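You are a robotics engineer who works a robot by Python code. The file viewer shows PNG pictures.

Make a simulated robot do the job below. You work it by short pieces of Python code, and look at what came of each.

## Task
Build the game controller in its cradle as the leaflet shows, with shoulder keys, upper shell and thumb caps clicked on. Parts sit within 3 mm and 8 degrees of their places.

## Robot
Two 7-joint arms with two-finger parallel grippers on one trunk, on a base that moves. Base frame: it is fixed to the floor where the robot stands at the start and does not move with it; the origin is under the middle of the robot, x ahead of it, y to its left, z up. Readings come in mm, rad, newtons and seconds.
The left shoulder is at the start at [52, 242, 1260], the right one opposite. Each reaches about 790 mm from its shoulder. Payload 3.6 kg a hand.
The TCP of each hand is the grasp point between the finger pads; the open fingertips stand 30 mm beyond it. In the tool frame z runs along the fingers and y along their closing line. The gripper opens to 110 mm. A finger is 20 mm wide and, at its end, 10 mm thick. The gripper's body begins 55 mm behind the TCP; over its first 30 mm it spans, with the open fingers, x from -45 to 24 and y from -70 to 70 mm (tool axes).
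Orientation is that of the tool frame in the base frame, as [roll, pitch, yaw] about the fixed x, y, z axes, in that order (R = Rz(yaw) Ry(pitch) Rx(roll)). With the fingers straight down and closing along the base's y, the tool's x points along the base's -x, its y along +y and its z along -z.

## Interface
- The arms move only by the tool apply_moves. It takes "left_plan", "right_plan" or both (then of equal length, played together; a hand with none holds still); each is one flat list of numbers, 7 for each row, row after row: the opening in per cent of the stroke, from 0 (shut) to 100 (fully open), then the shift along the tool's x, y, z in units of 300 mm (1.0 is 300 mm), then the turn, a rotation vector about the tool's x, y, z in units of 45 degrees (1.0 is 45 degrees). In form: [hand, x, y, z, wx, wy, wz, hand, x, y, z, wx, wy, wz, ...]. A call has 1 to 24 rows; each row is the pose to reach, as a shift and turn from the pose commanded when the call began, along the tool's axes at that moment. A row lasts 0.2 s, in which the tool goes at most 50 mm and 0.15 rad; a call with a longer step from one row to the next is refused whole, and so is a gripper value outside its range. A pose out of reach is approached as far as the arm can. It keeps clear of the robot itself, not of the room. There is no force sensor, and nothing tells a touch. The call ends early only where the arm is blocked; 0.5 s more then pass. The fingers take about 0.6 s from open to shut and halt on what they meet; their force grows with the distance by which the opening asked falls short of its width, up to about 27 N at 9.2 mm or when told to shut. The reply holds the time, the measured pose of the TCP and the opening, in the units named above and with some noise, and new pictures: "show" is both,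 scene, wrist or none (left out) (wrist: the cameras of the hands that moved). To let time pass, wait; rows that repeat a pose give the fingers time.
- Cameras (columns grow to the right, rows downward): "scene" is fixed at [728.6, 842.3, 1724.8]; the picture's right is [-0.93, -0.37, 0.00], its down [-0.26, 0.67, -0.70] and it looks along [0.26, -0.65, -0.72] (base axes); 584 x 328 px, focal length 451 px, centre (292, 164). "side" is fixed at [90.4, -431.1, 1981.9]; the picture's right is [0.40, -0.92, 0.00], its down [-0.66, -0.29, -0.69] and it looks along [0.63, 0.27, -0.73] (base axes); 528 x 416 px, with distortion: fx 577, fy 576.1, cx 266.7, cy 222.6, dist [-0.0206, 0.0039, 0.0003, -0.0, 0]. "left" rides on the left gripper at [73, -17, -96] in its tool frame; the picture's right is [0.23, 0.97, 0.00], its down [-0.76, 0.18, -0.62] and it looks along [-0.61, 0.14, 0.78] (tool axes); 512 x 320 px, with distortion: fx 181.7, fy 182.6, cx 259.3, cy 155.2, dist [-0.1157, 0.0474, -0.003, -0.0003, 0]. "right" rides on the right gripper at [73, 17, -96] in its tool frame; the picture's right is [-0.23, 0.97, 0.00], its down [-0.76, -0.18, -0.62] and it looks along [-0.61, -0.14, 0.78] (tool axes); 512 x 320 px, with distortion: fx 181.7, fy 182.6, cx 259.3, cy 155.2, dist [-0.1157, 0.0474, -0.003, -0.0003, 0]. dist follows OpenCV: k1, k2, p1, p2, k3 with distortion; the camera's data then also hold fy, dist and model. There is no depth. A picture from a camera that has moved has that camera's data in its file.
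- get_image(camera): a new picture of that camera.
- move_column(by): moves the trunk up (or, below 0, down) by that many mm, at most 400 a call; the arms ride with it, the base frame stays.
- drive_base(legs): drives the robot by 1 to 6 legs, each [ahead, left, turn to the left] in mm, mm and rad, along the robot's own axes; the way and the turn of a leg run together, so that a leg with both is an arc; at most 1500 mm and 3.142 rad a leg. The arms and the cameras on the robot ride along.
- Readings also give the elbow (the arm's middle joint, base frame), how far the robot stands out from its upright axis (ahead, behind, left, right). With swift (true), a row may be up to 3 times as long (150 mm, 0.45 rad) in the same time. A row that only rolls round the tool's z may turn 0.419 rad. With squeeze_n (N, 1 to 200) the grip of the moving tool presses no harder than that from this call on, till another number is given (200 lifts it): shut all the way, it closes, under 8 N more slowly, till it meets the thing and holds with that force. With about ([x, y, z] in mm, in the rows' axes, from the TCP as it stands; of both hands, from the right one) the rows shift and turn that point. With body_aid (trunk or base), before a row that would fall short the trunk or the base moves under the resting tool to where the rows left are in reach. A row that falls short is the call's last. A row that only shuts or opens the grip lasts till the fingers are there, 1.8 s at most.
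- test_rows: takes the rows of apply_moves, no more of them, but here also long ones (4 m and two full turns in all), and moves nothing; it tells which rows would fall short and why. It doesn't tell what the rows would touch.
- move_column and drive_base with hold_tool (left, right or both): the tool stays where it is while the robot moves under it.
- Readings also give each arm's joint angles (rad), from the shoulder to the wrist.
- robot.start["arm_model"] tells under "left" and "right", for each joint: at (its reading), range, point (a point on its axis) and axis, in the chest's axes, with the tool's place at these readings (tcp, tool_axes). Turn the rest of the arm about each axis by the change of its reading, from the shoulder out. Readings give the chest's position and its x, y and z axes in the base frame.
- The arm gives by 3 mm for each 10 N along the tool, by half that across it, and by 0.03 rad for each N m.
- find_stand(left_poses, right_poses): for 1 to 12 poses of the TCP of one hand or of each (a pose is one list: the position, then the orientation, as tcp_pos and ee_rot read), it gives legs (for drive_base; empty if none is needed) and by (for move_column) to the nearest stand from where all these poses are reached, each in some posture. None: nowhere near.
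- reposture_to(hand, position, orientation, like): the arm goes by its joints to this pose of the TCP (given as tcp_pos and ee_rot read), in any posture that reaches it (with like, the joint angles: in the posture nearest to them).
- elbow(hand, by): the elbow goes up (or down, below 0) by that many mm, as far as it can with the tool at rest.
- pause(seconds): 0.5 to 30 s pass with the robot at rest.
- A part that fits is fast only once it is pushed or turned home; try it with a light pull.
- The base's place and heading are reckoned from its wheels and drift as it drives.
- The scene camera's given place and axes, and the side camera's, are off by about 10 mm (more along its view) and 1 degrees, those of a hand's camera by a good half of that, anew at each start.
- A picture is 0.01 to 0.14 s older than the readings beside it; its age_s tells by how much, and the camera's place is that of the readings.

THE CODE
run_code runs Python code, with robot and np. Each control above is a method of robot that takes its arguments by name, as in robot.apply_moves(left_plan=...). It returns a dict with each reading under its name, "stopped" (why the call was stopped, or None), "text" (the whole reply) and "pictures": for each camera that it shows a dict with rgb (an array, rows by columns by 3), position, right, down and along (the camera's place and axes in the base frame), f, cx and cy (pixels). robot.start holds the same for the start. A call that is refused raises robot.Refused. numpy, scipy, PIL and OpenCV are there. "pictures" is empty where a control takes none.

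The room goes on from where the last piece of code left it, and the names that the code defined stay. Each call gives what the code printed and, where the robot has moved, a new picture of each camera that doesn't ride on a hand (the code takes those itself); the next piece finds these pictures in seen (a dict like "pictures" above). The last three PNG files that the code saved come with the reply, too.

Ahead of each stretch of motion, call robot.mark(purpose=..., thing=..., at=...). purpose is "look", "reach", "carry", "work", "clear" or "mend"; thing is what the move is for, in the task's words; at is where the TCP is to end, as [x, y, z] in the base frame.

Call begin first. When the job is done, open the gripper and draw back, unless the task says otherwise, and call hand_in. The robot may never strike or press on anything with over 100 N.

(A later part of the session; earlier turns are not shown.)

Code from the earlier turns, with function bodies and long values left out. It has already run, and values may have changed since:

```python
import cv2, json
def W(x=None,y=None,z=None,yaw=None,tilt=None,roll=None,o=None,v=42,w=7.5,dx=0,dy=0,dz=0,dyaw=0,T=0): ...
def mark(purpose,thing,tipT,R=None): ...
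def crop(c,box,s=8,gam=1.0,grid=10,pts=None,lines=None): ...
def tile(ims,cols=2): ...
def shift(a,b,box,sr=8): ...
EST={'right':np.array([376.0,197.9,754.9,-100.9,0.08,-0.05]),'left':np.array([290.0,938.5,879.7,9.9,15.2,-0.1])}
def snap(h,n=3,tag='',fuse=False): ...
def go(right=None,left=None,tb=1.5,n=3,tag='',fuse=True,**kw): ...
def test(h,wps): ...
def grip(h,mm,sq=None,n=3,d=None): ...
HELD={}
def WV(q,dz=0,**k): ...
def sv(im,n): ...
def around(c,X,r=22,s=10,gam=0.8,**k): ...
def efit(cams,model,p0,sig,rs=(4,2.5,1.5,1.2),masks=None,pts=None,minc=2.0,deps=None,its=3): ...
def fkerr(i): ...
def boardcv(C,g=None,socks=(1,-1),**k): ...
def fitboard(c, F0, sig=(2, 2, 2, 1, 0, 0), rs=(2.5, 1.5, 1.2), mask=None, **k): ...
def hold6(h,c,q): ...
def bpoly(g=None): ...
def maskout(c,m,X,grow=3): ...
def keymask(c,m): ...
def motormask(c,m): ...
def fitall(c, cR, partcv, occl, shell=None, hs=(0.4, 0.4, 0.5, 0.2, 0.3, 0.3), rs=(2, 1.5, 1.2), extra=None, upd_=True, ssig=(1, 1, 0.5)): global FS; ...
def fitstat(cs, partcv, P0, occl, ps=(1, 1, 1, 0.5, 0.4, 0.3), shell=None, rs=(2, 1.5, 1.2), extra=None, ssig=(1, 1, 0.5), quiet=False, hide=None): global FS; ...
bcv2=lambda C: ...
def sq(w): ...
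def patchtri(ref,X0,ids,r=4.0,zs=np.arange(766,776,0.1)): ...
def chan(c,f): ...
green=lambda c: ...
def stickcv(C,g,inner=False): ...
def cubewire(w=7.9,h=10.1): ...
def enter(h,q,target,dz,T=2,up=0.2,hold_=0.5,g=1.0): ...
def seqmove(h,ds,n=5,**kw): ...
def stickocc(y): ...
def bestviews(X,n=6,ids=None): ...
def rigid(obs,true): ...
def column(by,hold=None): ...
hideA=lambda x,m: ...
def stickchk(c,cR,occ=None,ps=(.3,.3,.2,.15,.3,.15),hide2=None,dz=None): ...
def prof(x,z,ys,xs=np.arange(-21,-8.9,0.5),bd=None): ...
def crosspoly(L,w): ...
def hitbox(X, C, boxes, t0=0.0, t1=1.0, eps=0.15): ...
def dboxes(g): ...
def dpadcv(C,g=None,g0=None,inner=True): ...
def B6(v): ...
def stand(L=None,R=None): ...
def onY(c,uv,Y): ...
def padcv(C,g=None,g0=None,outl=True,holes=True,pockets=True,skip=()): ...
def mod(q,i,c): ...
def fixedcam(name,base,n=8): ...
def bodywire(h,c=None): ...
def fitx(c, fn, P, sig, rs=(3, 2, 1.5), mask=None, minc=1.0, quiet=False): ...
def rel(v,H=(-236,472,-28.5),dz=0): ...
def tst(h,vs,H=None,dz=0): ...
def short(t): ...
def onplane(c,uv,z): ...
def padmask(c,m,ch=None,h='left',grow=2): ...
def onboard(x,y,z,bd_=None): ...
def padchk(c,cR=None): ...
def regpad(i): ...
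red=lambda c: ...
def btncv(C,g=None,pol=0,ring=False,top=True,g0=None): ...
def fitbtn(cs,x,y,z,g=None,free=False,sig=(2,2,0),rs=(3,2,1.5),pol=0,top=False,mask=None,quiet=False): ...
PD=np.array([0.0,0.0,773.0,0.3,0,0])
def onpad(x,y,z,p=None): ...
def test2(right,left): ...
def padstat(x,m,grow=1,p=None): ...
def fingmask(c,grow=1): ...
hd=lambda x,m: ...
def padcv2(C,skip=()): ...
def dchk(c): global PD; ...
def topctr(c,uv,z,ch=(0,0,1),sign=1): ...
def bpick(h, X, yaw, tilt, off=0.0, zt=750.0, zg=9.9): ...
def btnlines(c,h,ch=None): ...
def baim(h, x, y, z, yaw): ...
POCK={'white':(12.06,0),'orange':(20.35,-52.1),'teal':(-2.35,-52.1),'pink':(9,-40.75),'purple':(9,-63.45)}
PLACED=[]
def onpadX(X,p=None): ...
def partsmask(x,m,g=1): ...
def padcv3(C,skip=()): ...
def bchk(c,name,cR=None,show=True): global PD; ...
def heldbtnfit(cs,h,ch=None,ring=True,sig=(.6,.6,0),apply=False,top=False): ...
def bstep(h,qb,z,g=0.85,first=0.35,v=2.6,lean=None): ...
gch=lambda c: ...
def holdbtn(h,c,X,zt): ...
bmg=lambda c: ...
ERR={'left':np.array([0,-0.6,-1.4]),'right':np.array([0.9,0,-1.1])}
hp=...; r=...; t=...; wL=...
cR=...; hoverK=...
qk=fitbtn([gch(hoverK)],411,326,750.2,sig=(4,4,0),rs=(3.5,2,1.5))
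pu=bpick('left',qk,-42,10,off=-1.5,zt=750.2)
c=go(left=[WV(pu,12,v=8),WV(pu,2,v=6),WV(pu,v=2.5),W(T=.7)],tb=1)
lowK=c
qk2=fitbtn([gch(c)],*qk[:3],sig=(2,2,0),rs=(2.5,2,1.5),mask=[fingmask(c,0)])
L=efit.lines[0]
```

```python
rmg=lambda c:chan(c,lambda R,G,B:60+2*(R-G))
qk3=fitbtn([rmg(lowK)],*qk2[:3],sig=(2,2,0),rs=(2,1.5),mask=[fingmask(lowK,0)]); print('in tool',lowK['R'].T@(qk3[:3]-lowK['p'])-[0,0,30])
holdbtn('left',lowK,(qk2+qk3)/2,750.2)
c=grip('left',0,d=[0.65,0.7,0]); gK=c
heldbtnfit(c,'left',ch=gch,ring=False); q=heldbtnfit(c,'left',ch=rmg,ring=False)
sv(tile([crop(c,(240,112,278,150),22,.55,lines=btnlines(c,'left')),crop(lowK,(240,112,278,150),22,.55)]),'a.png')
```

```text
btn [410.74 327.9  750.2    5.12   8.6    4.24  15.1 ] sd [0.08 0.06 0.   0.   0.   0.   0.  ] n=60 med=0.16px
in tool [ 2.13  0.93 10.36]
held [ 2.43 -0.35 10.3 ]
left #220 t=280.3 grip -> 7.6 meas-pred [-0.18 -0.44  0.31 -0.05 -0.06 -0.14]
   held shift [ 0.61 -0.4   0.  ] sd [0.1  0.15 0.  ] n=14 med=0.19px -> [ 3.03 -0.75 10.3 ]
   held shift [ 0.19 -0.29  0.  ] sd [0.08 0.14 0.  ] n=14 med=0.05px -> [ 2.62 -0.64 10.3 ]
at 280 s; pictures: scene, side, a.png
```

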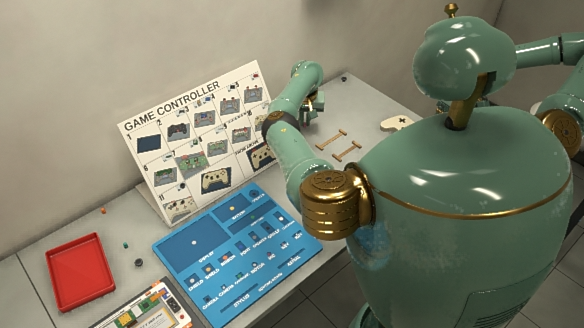

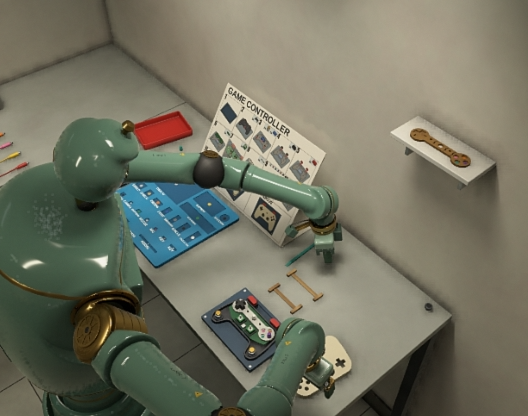

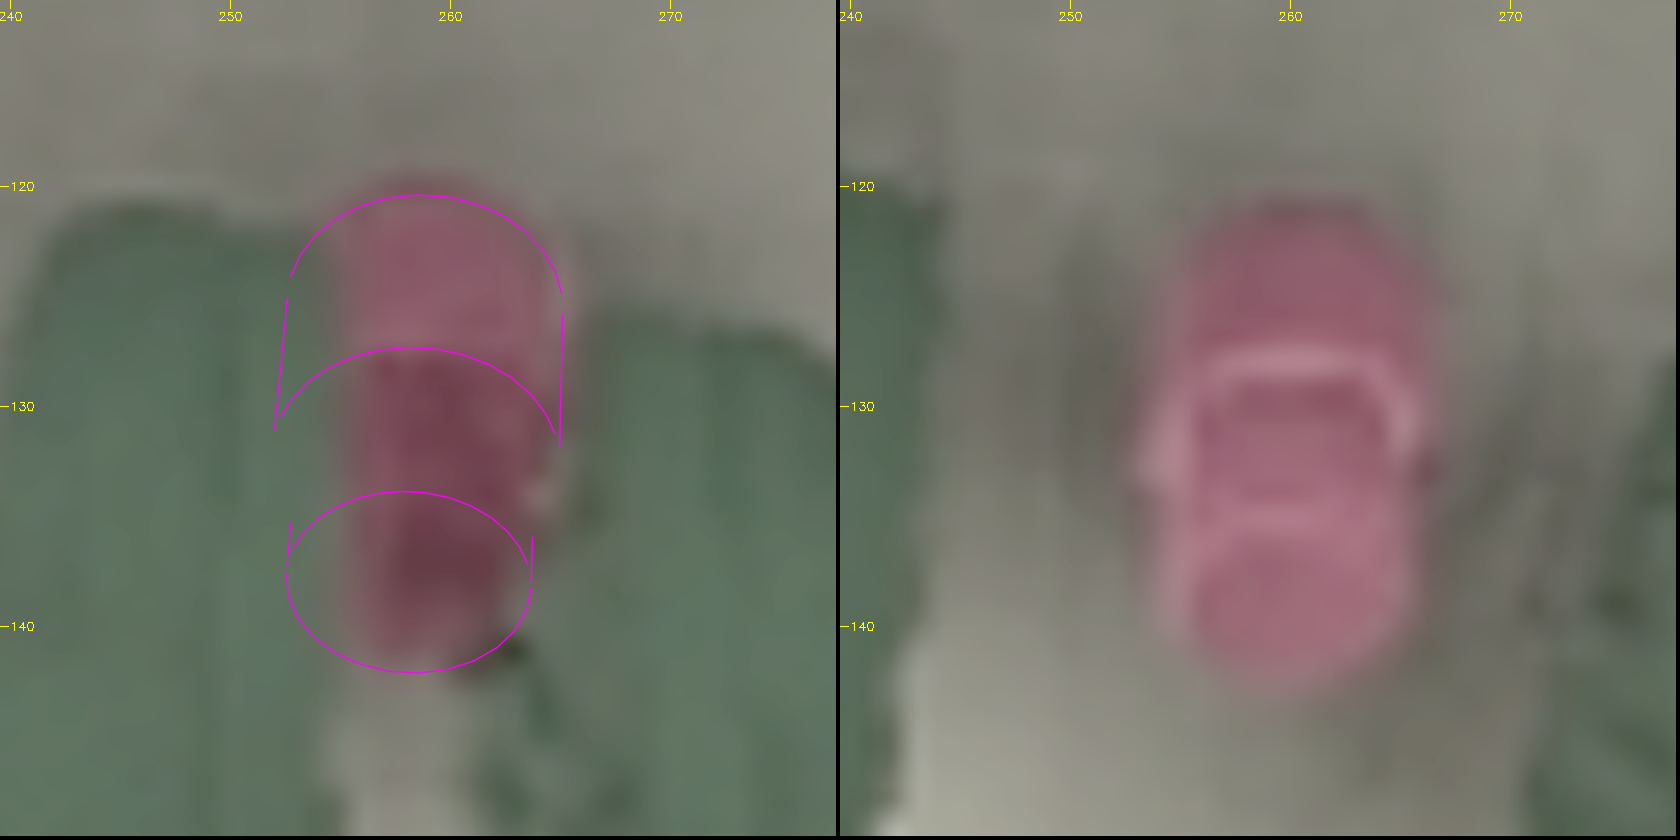

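```python
HELD['left']=(np.array([2.8,-0.45,40.25]),HELD['left'][1]); ERR['left']=np.array([0.7,-0.5,-1.5])
v=baim('left',*(onpad(*POCK['pink'],781.0)-ERR['left']),-75); print(v)
mark('carry','pink button',v-[0,0,6,0,0,0])
wL=[W(dz=12,v=8),W(dx=-26,dy=-6,dz=32,v=22),W(v[0]+55,v[1]+10,822,v[3],v=40),WV(v,22,v=26),WV(v,4,v=10),WV(v,v=3),W(T=.6)]
if 'every row' in test('left',wL)['text']:
    c=go(left=wL,tb=1.3); cR=snap('right',5)
    heldbtnfit(c,'left',ch=gch,ring=False); a,qb=bchk(c,'pink',cR)
```

```text
[125.01 254.04 793.08 -75.    10.03  -0.04]
left 17 every row is in reach
left #221 t=283.6 rows=16 est [124.51 253.26 792.73 -75.14  10.2   -0.1 ] meas-pred [-0.72 -1.11 -0.5  -0.19  0.22 -0.08] open 7.6 q [ 1.49 -0.04 -1.56  1.61  1.7  -1.77  1.22] chz 1107.1
   held shift [0.2  0.08 0.  ] sd [0.14 0.16 0.  ] n=9 med=0.09px -> [ 3.   -0.37 10.25]
err [ 0.07  0.43 -1.02  0.08  0.02  0.01] shell [ 8.77 -0.47] -0.3 part in shell [ -0.17  -0.54 773.04  -0.25   0.26   0.13] n=492 med=0.11px
   pad in shell [ -0.18  -0.2  773.18  -0.41] n=167 med=0.13px
   pink off pocket [ -1.07   0.04 781.13] lean [0.   0.19] fk [-1.65 -0.4  -0.38]
at 284 s; pictures: scene, side, a.png
```

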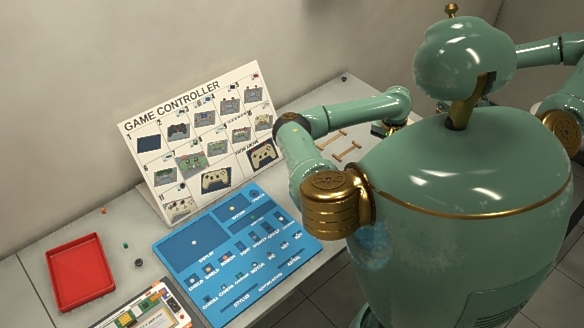

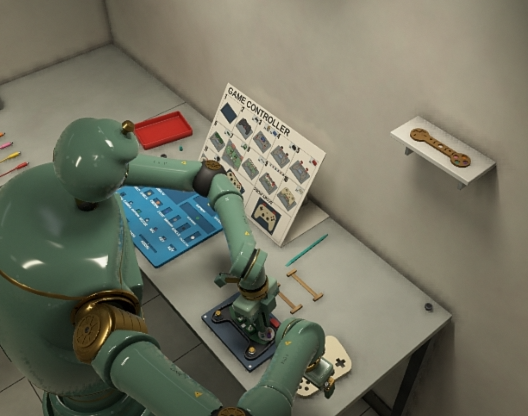

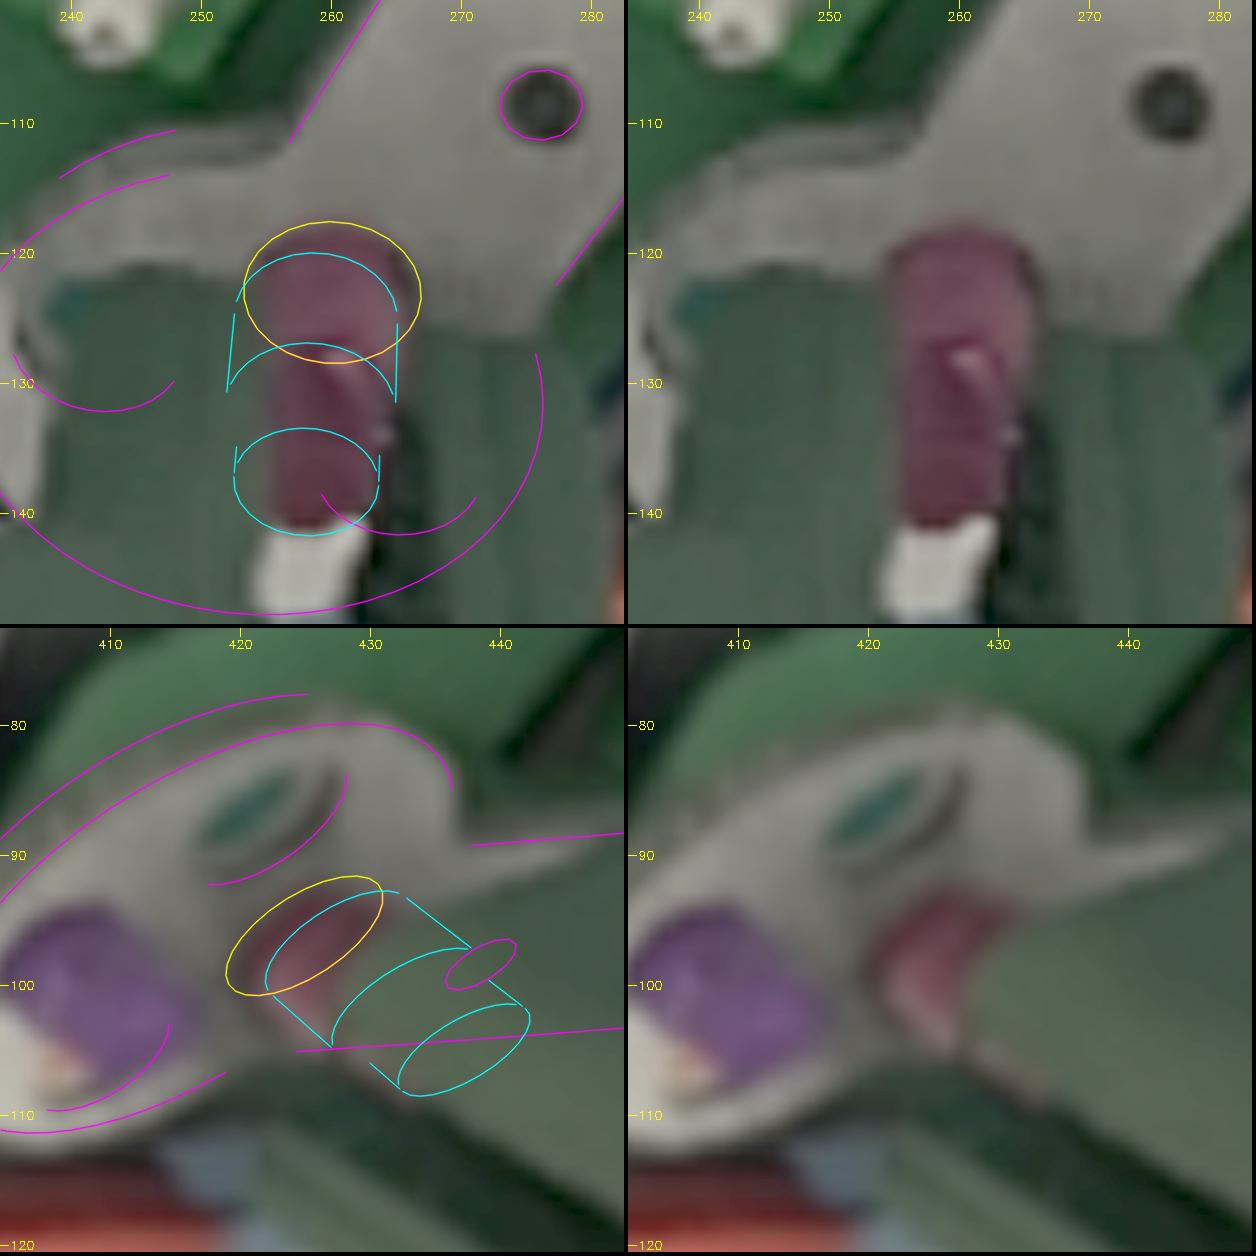

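```python
c=bstep('left',qb,778.9,g=0.8); cR=snap('right',5); a,qb=bchk(c,'pink',cR)
```

```text
left #223 t=284.6 rows=3 est [125.37 253.22 790.51 -75.14  10.2   -0.1 ] meas-pred [ 0.17  0.02  1.16 -0.1   0.04 -0.17] open 7.6 q [ 1.48 -0.04 -1.56  1.6   1.69 -1.76  1.21] chz 1107.1
err [ 1.02 -0.22 -0.75  0.12  0.01 -0.  ] shell [ 8.76 -0.5 ] -0.32 part in shell [ -0.18  -0.33 773.03  -0.27   0.18   0.13] n=474 med=0.11px
   pad in shell [ -0.2   -0.14 773.18  -0.38] n=157 med=0.12px
   pink off pocket [  0.76  -0.66 779.18] lean [0.02 0.19] fk [ 0.32 -0.52  0.31]
at 285 s; pictures: scene, side, a.png
```

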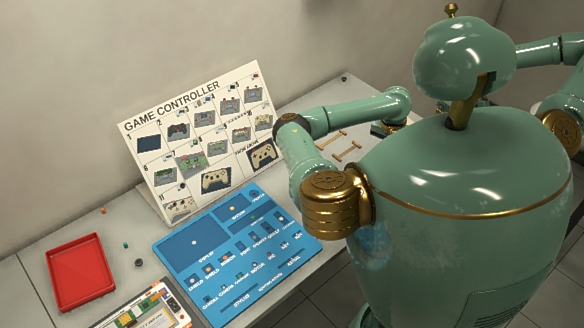

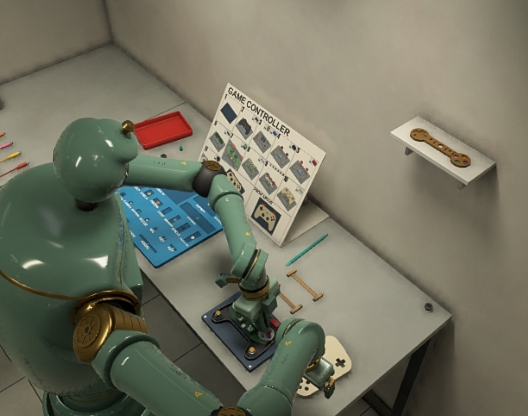

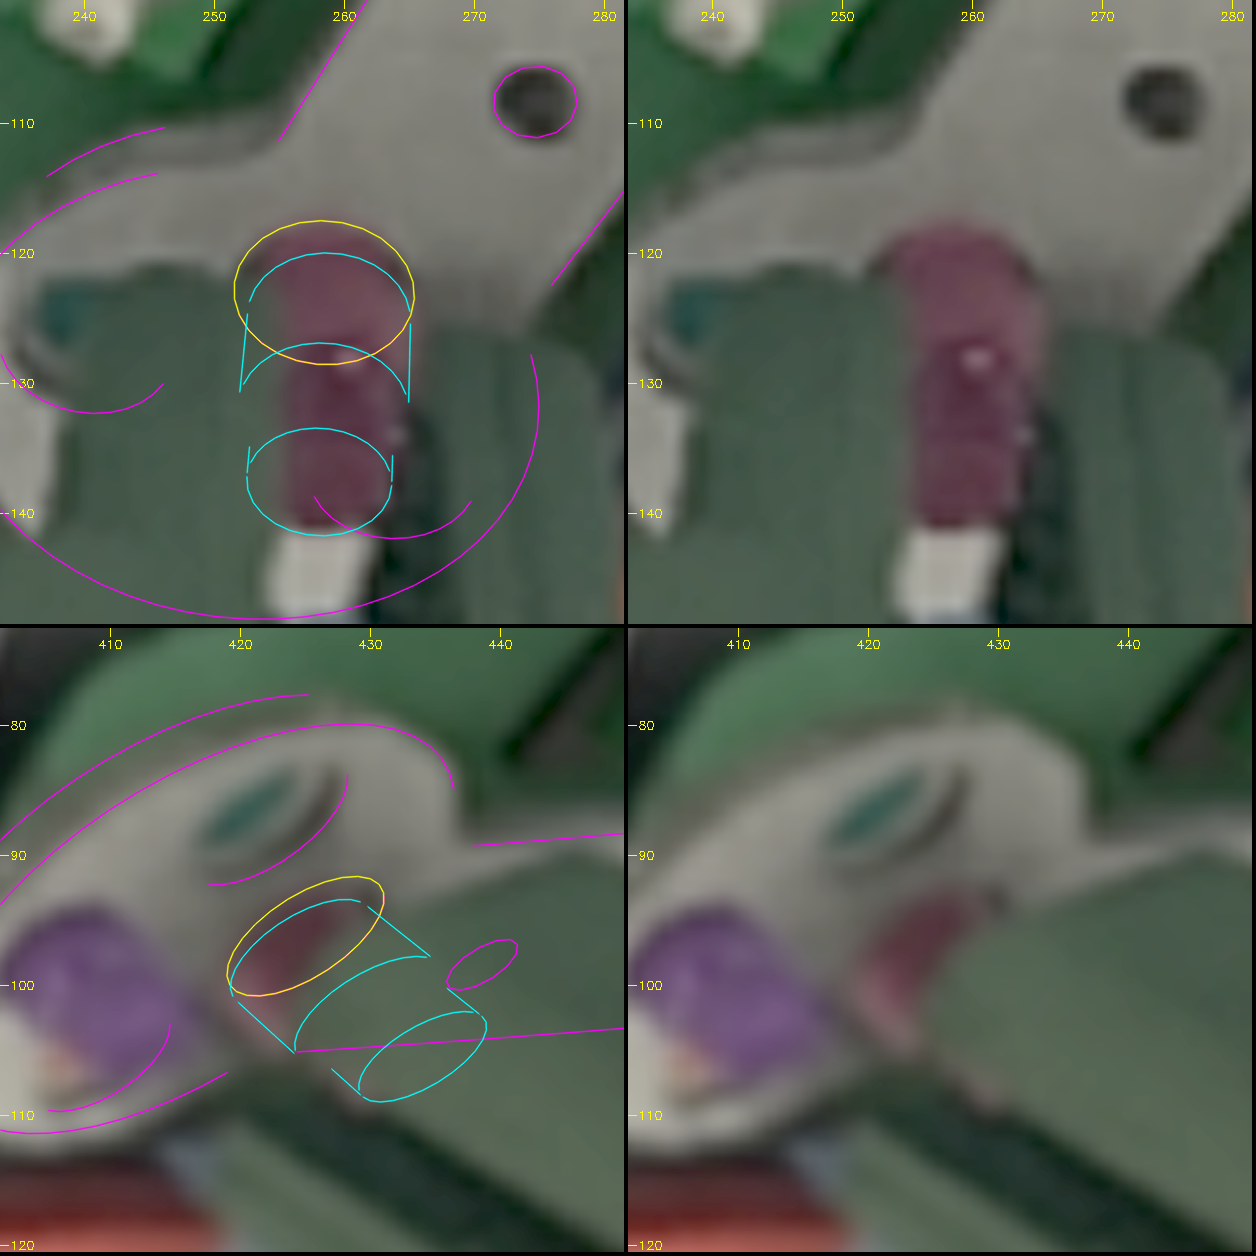

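```python
c=go(left=[W(dx=-0.42,dy=0.42,dz=-0.2,T=1),W(dz=-2.4,v=1.6),W(T=0.8)],tb=0.4,fuse=False); cR=snap('right',5); a,qb=bchk(c,'pink',cR)
```

```text
left #225 t=285.6 rows=4 est [124.95 253.64 787.91 -75.14  10.2   -0.1 ] meas-pred [-0.43  0.66  0.19  0.    0.09 -0.16] open 7.6 q [ 1.48 -0.04 -1.56  1.6   1.68 -1.76  1.22] chz 1107.1
err [ 0.36  0.17 -0.67  0.11 -0.01 -0.12] shell [ 8.82 -0.55] -0.31 part in shell [ -0.17  -0.48 773.04  -0.27   0.2    0.13] n=493 med=0.11px
   pad in shell [ -0.15  -0.07 773.15  -0.42] n=147 med=0.12px
   pink off pocket [ -0.44   0.12 776.65] lean [0.13 0.2 ] fk [-0.17  0.11  0.34]
at 286 s; pictures: scene, side, a.png
```

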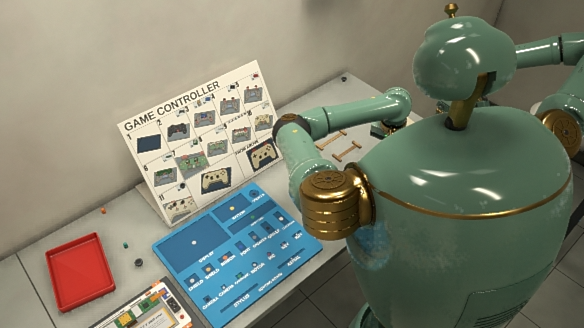

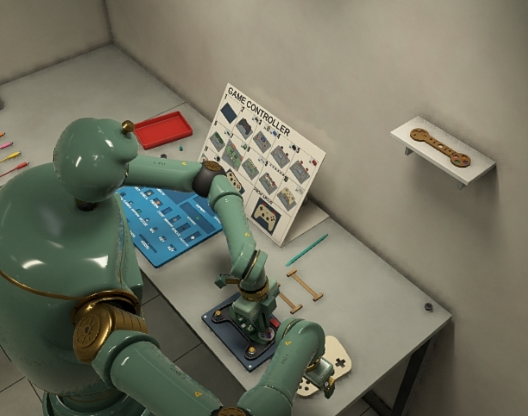

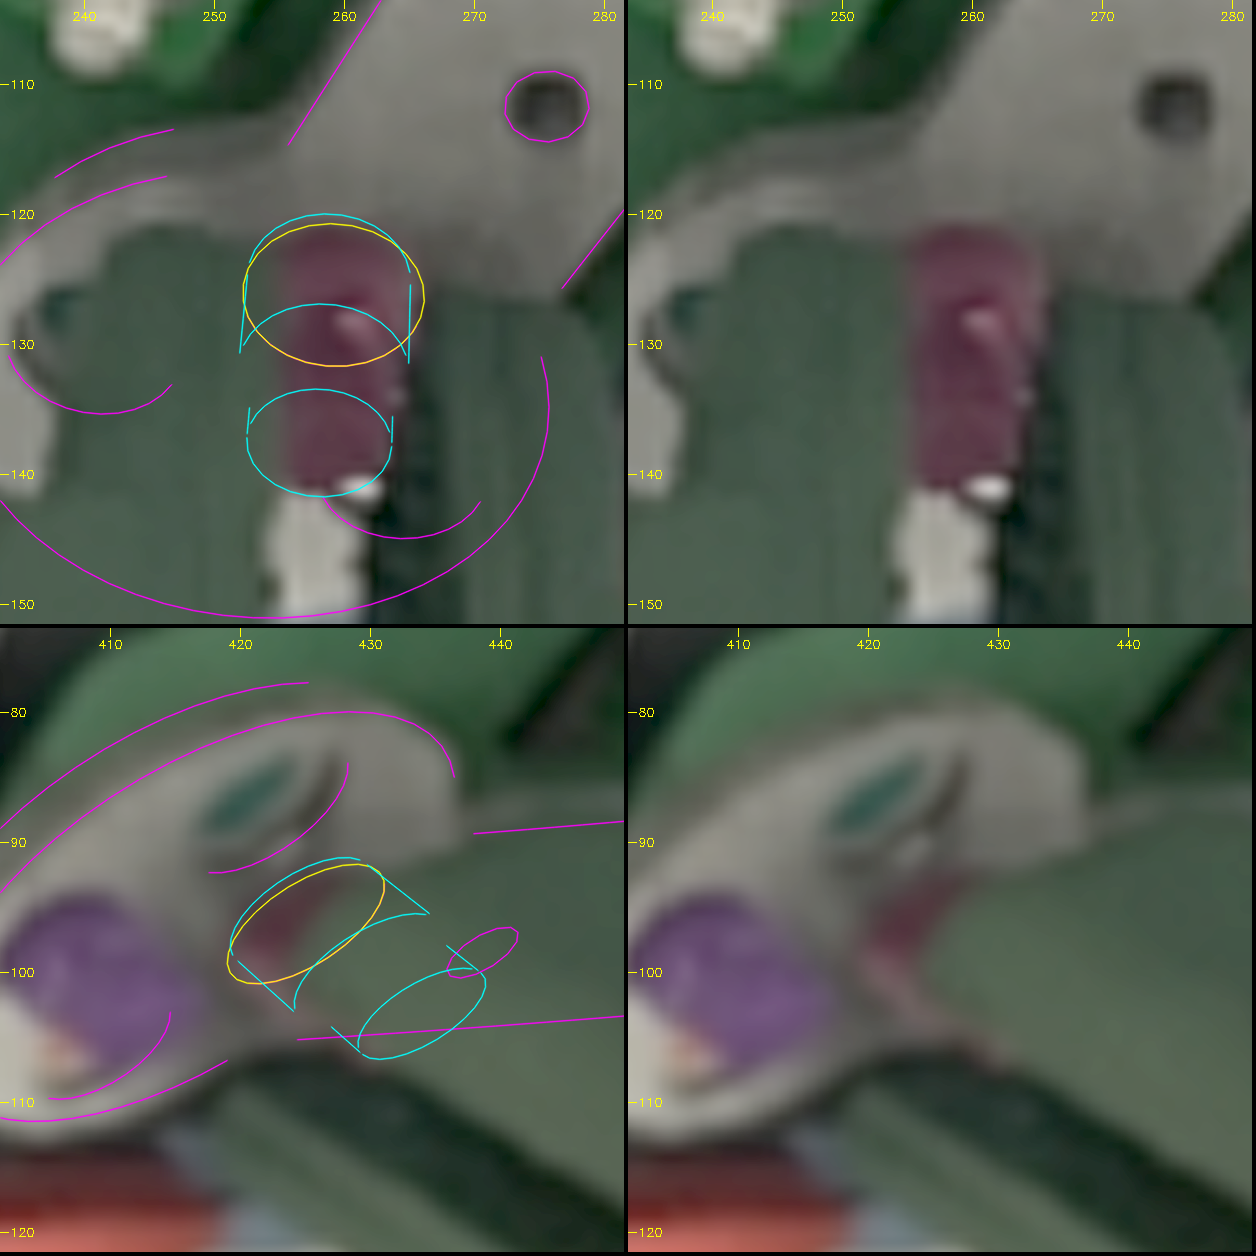

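```python
hp=np.array([366.3-4.5,980.3,785,0,0,0.])
c=seqmove('left',[(0.15,-0.05,-1.4),(0.15,-0.05,-1.4),(0.15,-0.05,-1.4,14.5)]); relK=c; PLACED.append('pink')
wL=[W(dz=10,v=7),W(dz=20,dx=4,dy=6,v=16),W(165,420,825,-58,v=38),W(245,860,822,-12,1,o=24,v=46),W(320,965,805,0,0,0,v=38),WV(hp,7,v=24),WV(hp,v=8)]
if 'every row' in test('left',wL+[W(dz=-25)])['text']:
    mark('reach','teal button',hp-[0,0,24,0,0,0])
    c=go(left=wL); hoverT=c
    cR=snap('right',5)
    sv(cv2.resize(c['rgb'],None,fx=2.5,fy=2.5,interpolation=cv2.INTER_CUBIC),'a.png')
    sv(tile([around(c,(366.3,980.3,757),24,13,.7),crop(cR,(380,20,512,140),6,.55)]),'b.png')
```

```text
left #227 t=286.5 [125.1  253.59 786.51 -75.14  10.2   -0.1 ] meas-pred [ 0.6  -0.96 -0.12  0.02  0.04 -0.13] open 14.4
left 24 every row is in reach
left #228 t=292.9 rows=25 est [358.97 981.63 786.82   0.31   0.08  -0.02] meas-pred [-3.26  1.53  2.1   0.35  0.1  -0.02] open 23.2 q [ 1.47  1.53 -1.53  1.32  2.08 -1.52  0.56] chz 1106.0
at 293 s; pictures: scene, side, a.png, b.png
```

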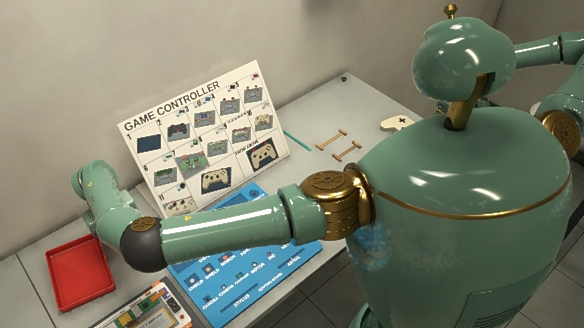

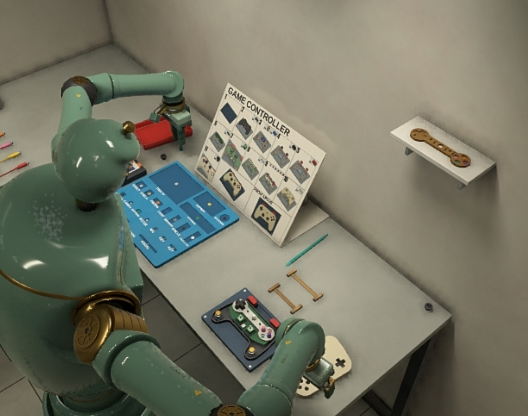

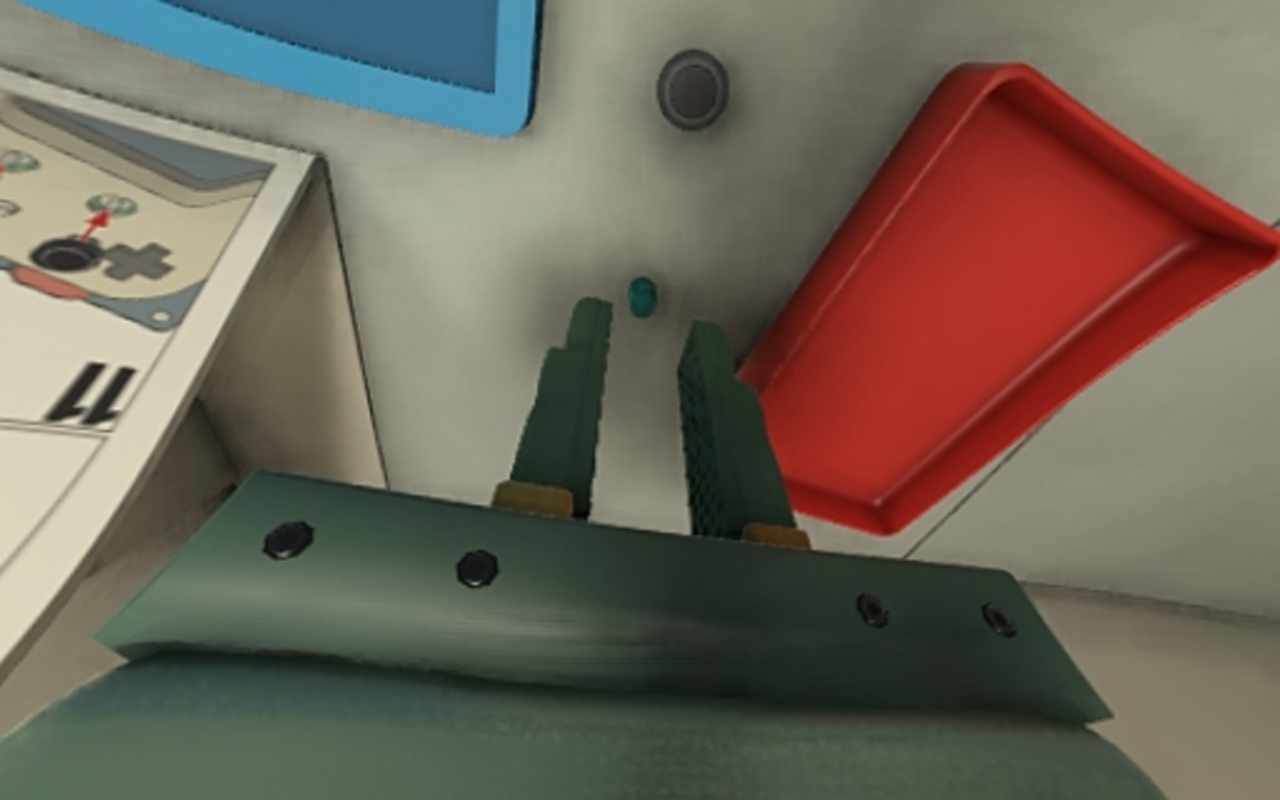

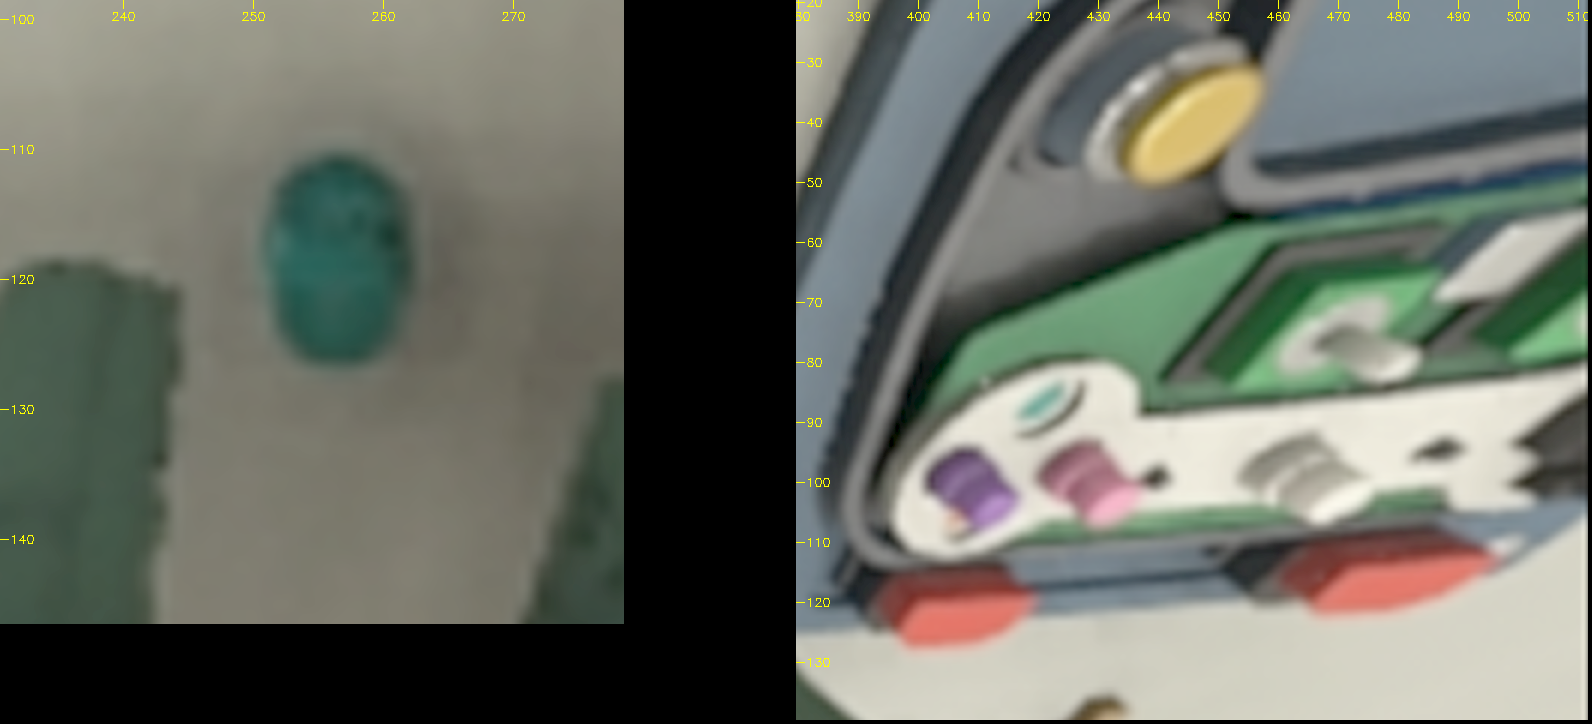

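```python
rch=lambda c:chan(c,lambda R,G,B:R*1.5)
qt=fitbtn([rch(hoverT)],364,979,750.0,sig=(4,4,0),rs=(3.5,2,1.5)); print(fkerr(hoverT['id']))
pu=bpick('left',qt,0,0,off=5.0,zt=750.0); pu[1]-=0.3; print(pu)
c=go(left=[WV(pu,12,v=8),WV(pu,2,v=6),WV(pu,v=2.5),W(T=.7)],tb=1); lowT=c
qt2=fitbtn([rch(c)],*qt[:3],sig=(2,2,0),rs=(2.5,2,1.5),mask=[fingmask(c,0)]); L=efit.lines[0]
print('in tool',c['R'].T@(qt2[:3]-c['p'])-[0,0,30],fkerr(c['id']))
sv(around(c,qt2[:3]+[0,0,8],24,16,.7,lines=L),'a.png')
```

```text
btn [360.9  980.18 750.     5.12   8.6    4.24  15.1 ] sd [0.11 0.06 0.   0.   0.   0.   0.  ] n=44 med=0.18px
[-3.04  0.81  2.94  0.41  0.22 -0.04]
[355.9  980.53 759.9    0.     0.     0.  ]
left #230 t=294.4 rows=7 est [356.23 980.78 760.03  -0.03   0.01  -0.04] meas-pred [ 0.71  0.52  0.27 -0.07  0.01 -0.09] open 23.2 q [ 1.41  1.51 -1.56  1.3   2.06 -1.42  0.52] chz 1106.0
btn [360.53 980.7  750.     5.12   8.6    4.24  15.1 ] sd [0.09 0.07 0.   0.   0.   0.   0.  ] n=44 med=0.25px
in tool [-4.3  -0.06 10.03] [ 0.07 -0.74  1.22 -0.12  0.15 -0.03]
at 294 s; pictures: scene, side, a.png
```

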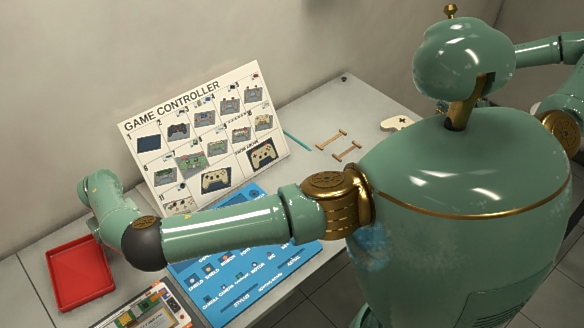

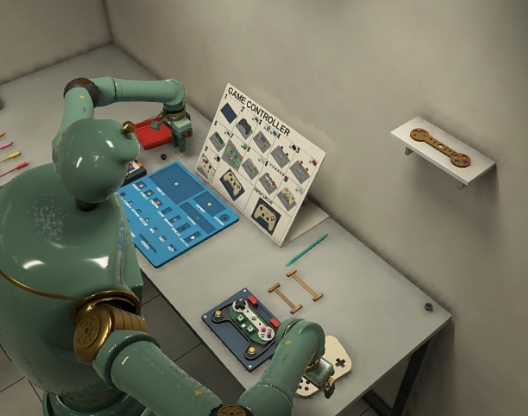

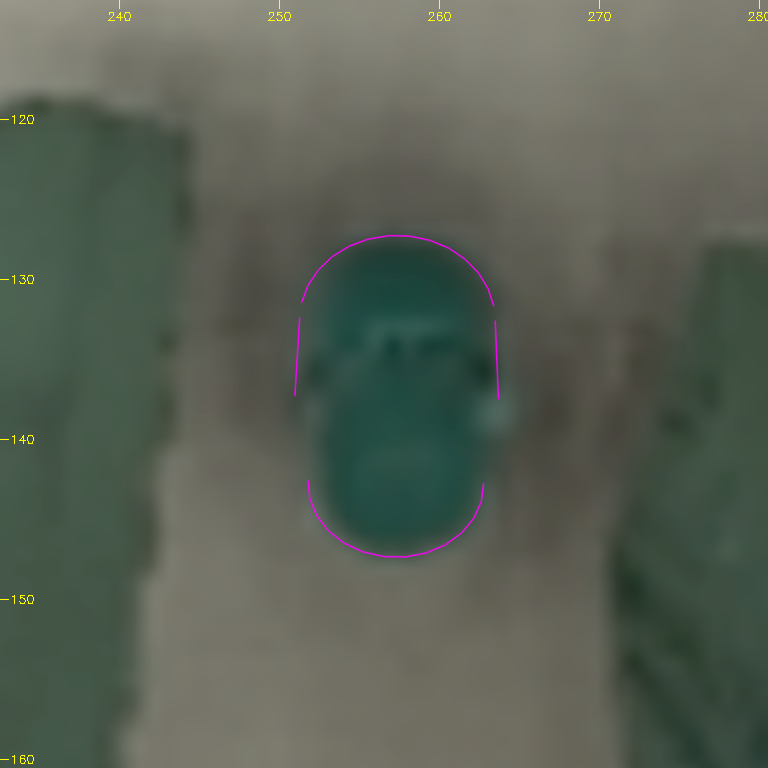

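```python
holdbtn('left',lowT,qt2,750.0)
c=grip('left',0,d=[-0.7,0.2,0]); gT=c
print(shift(lowT,gT,(255,20,295,70)),fkerr(c['id']))
HELD['left']=(HELD['left'][0]+[-0.7,0,0],HELD['left'][1])
heldbtnfit(c,'left',ch=rch,ring=False); 
sv(tile([crop(c,(240,116,278,154),22,.55,lines=btnlines(c,'left')),crop(c,(240,116,278,154),22,.55)]),'a.png')
```

```text
held [-4.3  -0.35 10.03]
left #231 t=295.7 grip -> 7.3 meas-pred [ 0.24  0.41  0.15 -0.03 -0.03 -0.02]
(array([-1.03,  1.01], dtype=float32), 0.9964825510978699) [-0.57 -0.64  0.77 -0.07 -0.03  0.07]
   held shift [ 0.17 -0.81  0.  ] sd [0.12 0.12 0.  ] n=16 med=0.18px -> [-4.82 -1.16 10.03]
at 296 s; pictures: scene, side, a.png
```

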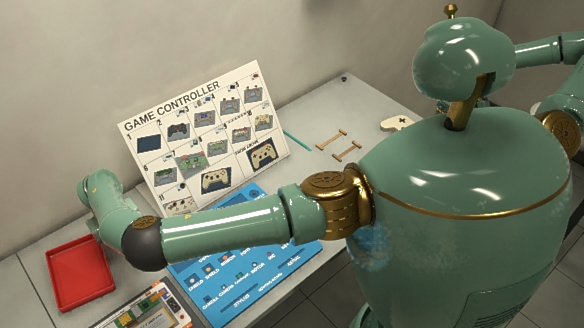

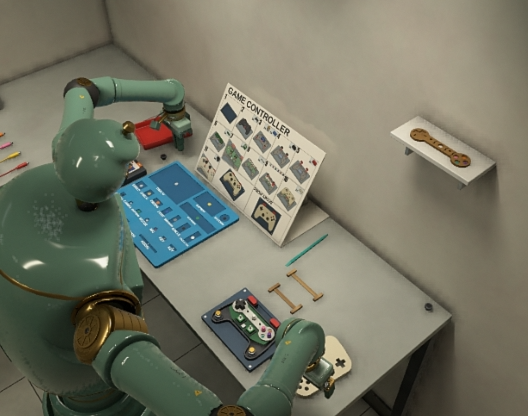

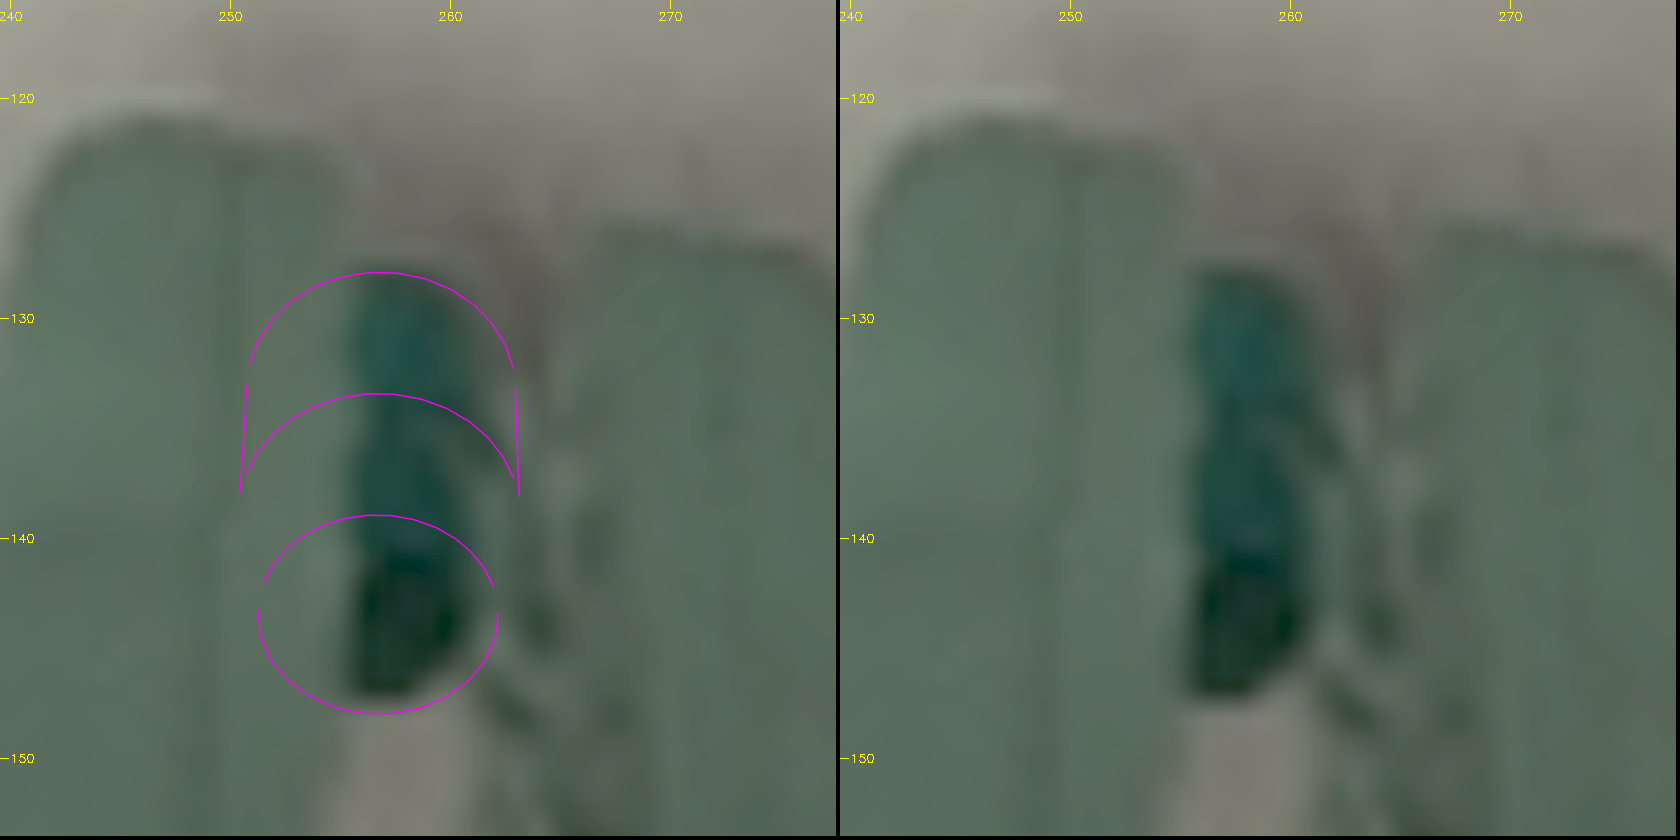

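```python
HELD['left']=(np.array([-4.8,-0.5,40.25]),HELD['left'][1]); ERR['left']=np.array([0.4,-0.2,-1.0]); PD[:4]=[-0.17,-0.1,773.1,-0.4]
v=baim('left',*(onpad(*POCK['teal'],782.0)-ERR['left']),0); print(v)
mark('carry','teal button',v-[0,0,6,0,0,0])
wL=[W(dz=12,v=8),W(dx=-30,dy=-6,dz=32,v=26),W(245,860,822,v=44),W(v[0]+8,v[1]+70,828,v[3],v=47),WV(v,24,v=34),WV(v,4,v=11),WV(v,v=3),W(T=.5)]
if 'every row' in test('left',wL)['text']:
    c=go(left=wL,tb=1.3); cR=snap('right',5)
    heldbtnfit(c,'left',ch=rch,ring=False); a,qb=bchk(c,'teal',cR)
```

```text
[108.41 243.87 793.25   0.     0.01  -0.04]
left 24 every row is in reach
left #232 t=302.2 rows=26 est [108.78 244.48 791.51  -0.07  -0.01  -0.04] meas-pred [ 0.46  0.75 -2.16 -0.08 -0.02  0.01] open 7.3 q [ 1.56 -0.2  -1.63  1.38  1.93 -1.84  2.51] chz 1107.8
   held shift [0.47 0.56 0.  ] sd [0.16 0.25 0.  ] n=8 med=0.25px -> [-4.33  0.06 10.25]
err [ 0.48 -0.51 -1.99 -0.05 -0.15  0.13] shell [ 8.69 -0.41] -0.17 part in shell [ -0.26  -0.68 772.93  -0.22   0.67   0.16] n=618 med=0.13px
   pad in shell [  0.08  -0.32 773.13  -0.48] n=105 med=0.13px
   teal off pocket [  0.24   0.4  779.26] lean [ 0.16 -0.14] fk [ 0.08  1.13 -2.5 ]
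at 302 s; pictures: scene, side, a.png
```

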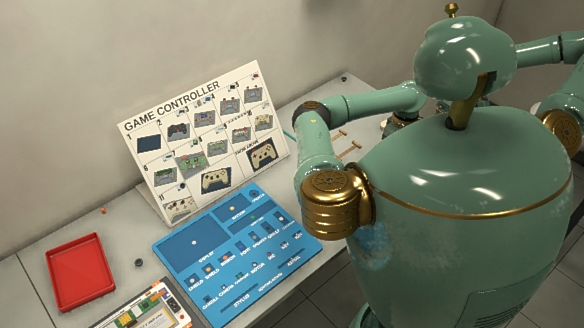

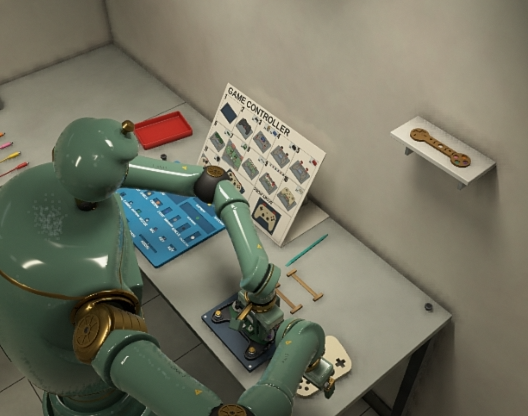

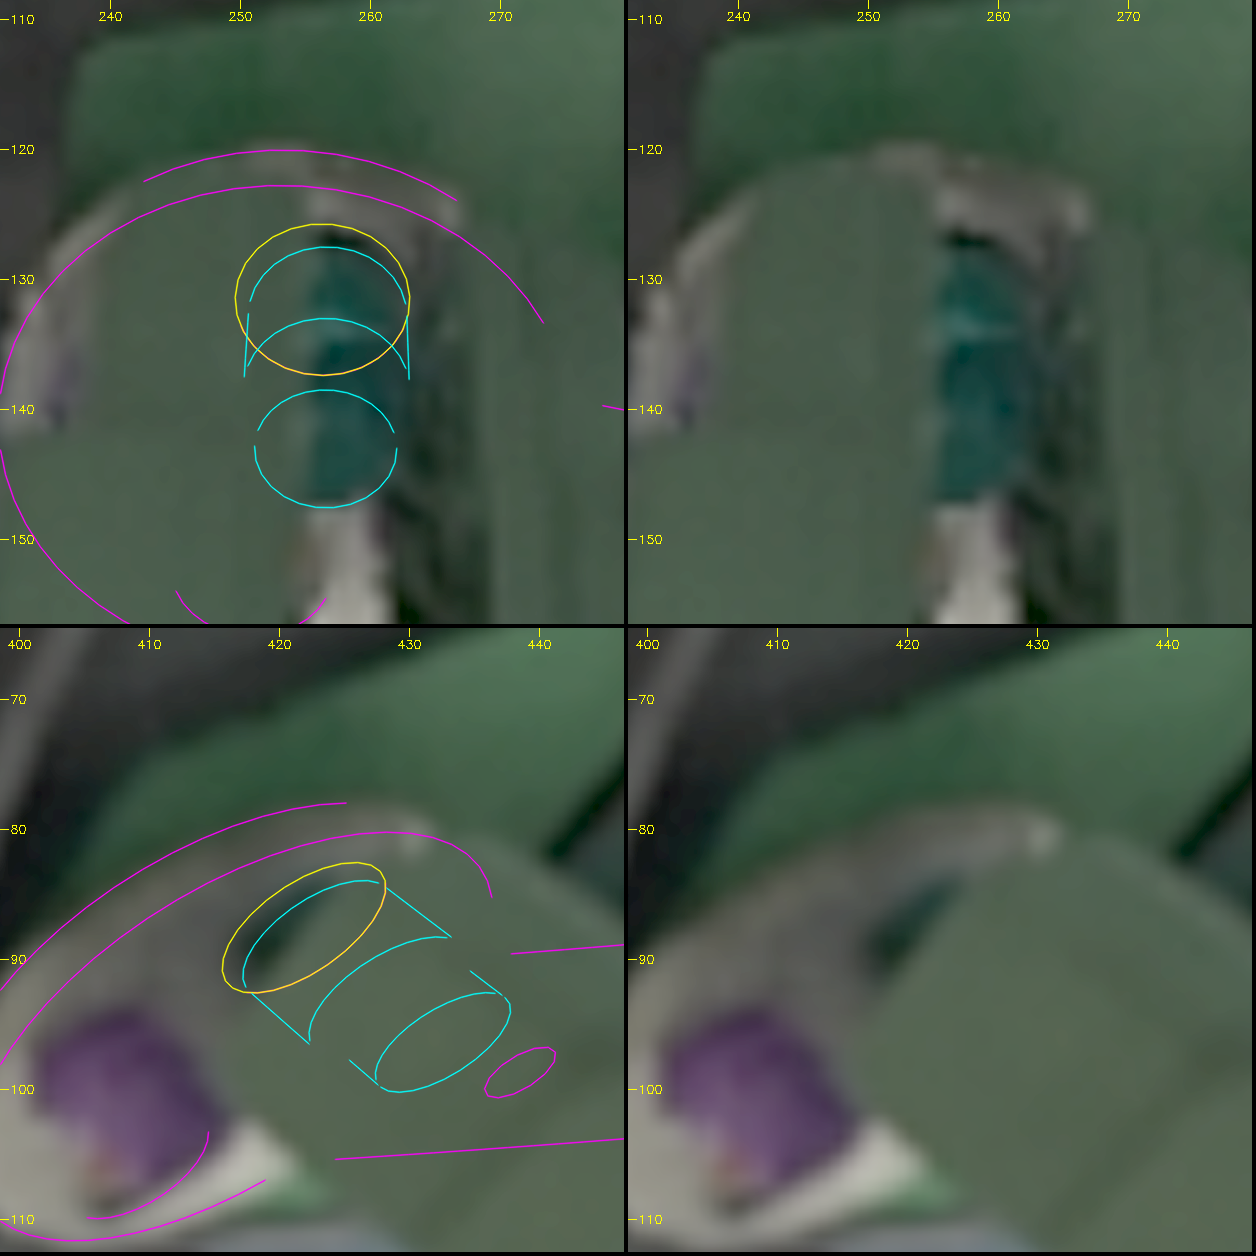

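```python
c=go(left=[W(dx=-0.25,dy=-0.2,dz=-0.2,T=1),W(dz=-2.6,v=1.6),W(T=0.8)],tb=0.4,fuse=False); cR=snap('right',5); a,qb=bchk(c,'teal',cR)
```

```text
left #234 t=303.3 rows=4 est [108.53 244.28 788.71  -0.07  -0.01  -0.04] meas-pred [-0.02 -0.5   0.15 -0.03  0.02 -0.03] open 7.3 q [ 1.56 -0.2  -1.63  1.38  1.92 -1.84  2.51] chz 1107.8
err [-0.51 -0.43 -0.56 -0.04 -0.15 -0.02] shell [ 8.66 -0.36] -0.15 part in shell [ -0.37  -0.63 772.94  -0.22   0.48   0.16] n=604 med=0.14px
   pad in shell [  0.11  -0.18 773.21  -0.29] n=103 med=0.24px
   teal off pocket [ -1.18   0.06 777.88] lean [0.16 0.01] fk [-2.01  0.    0.73]
at 303 s; pictures: scene, side, a.png
```

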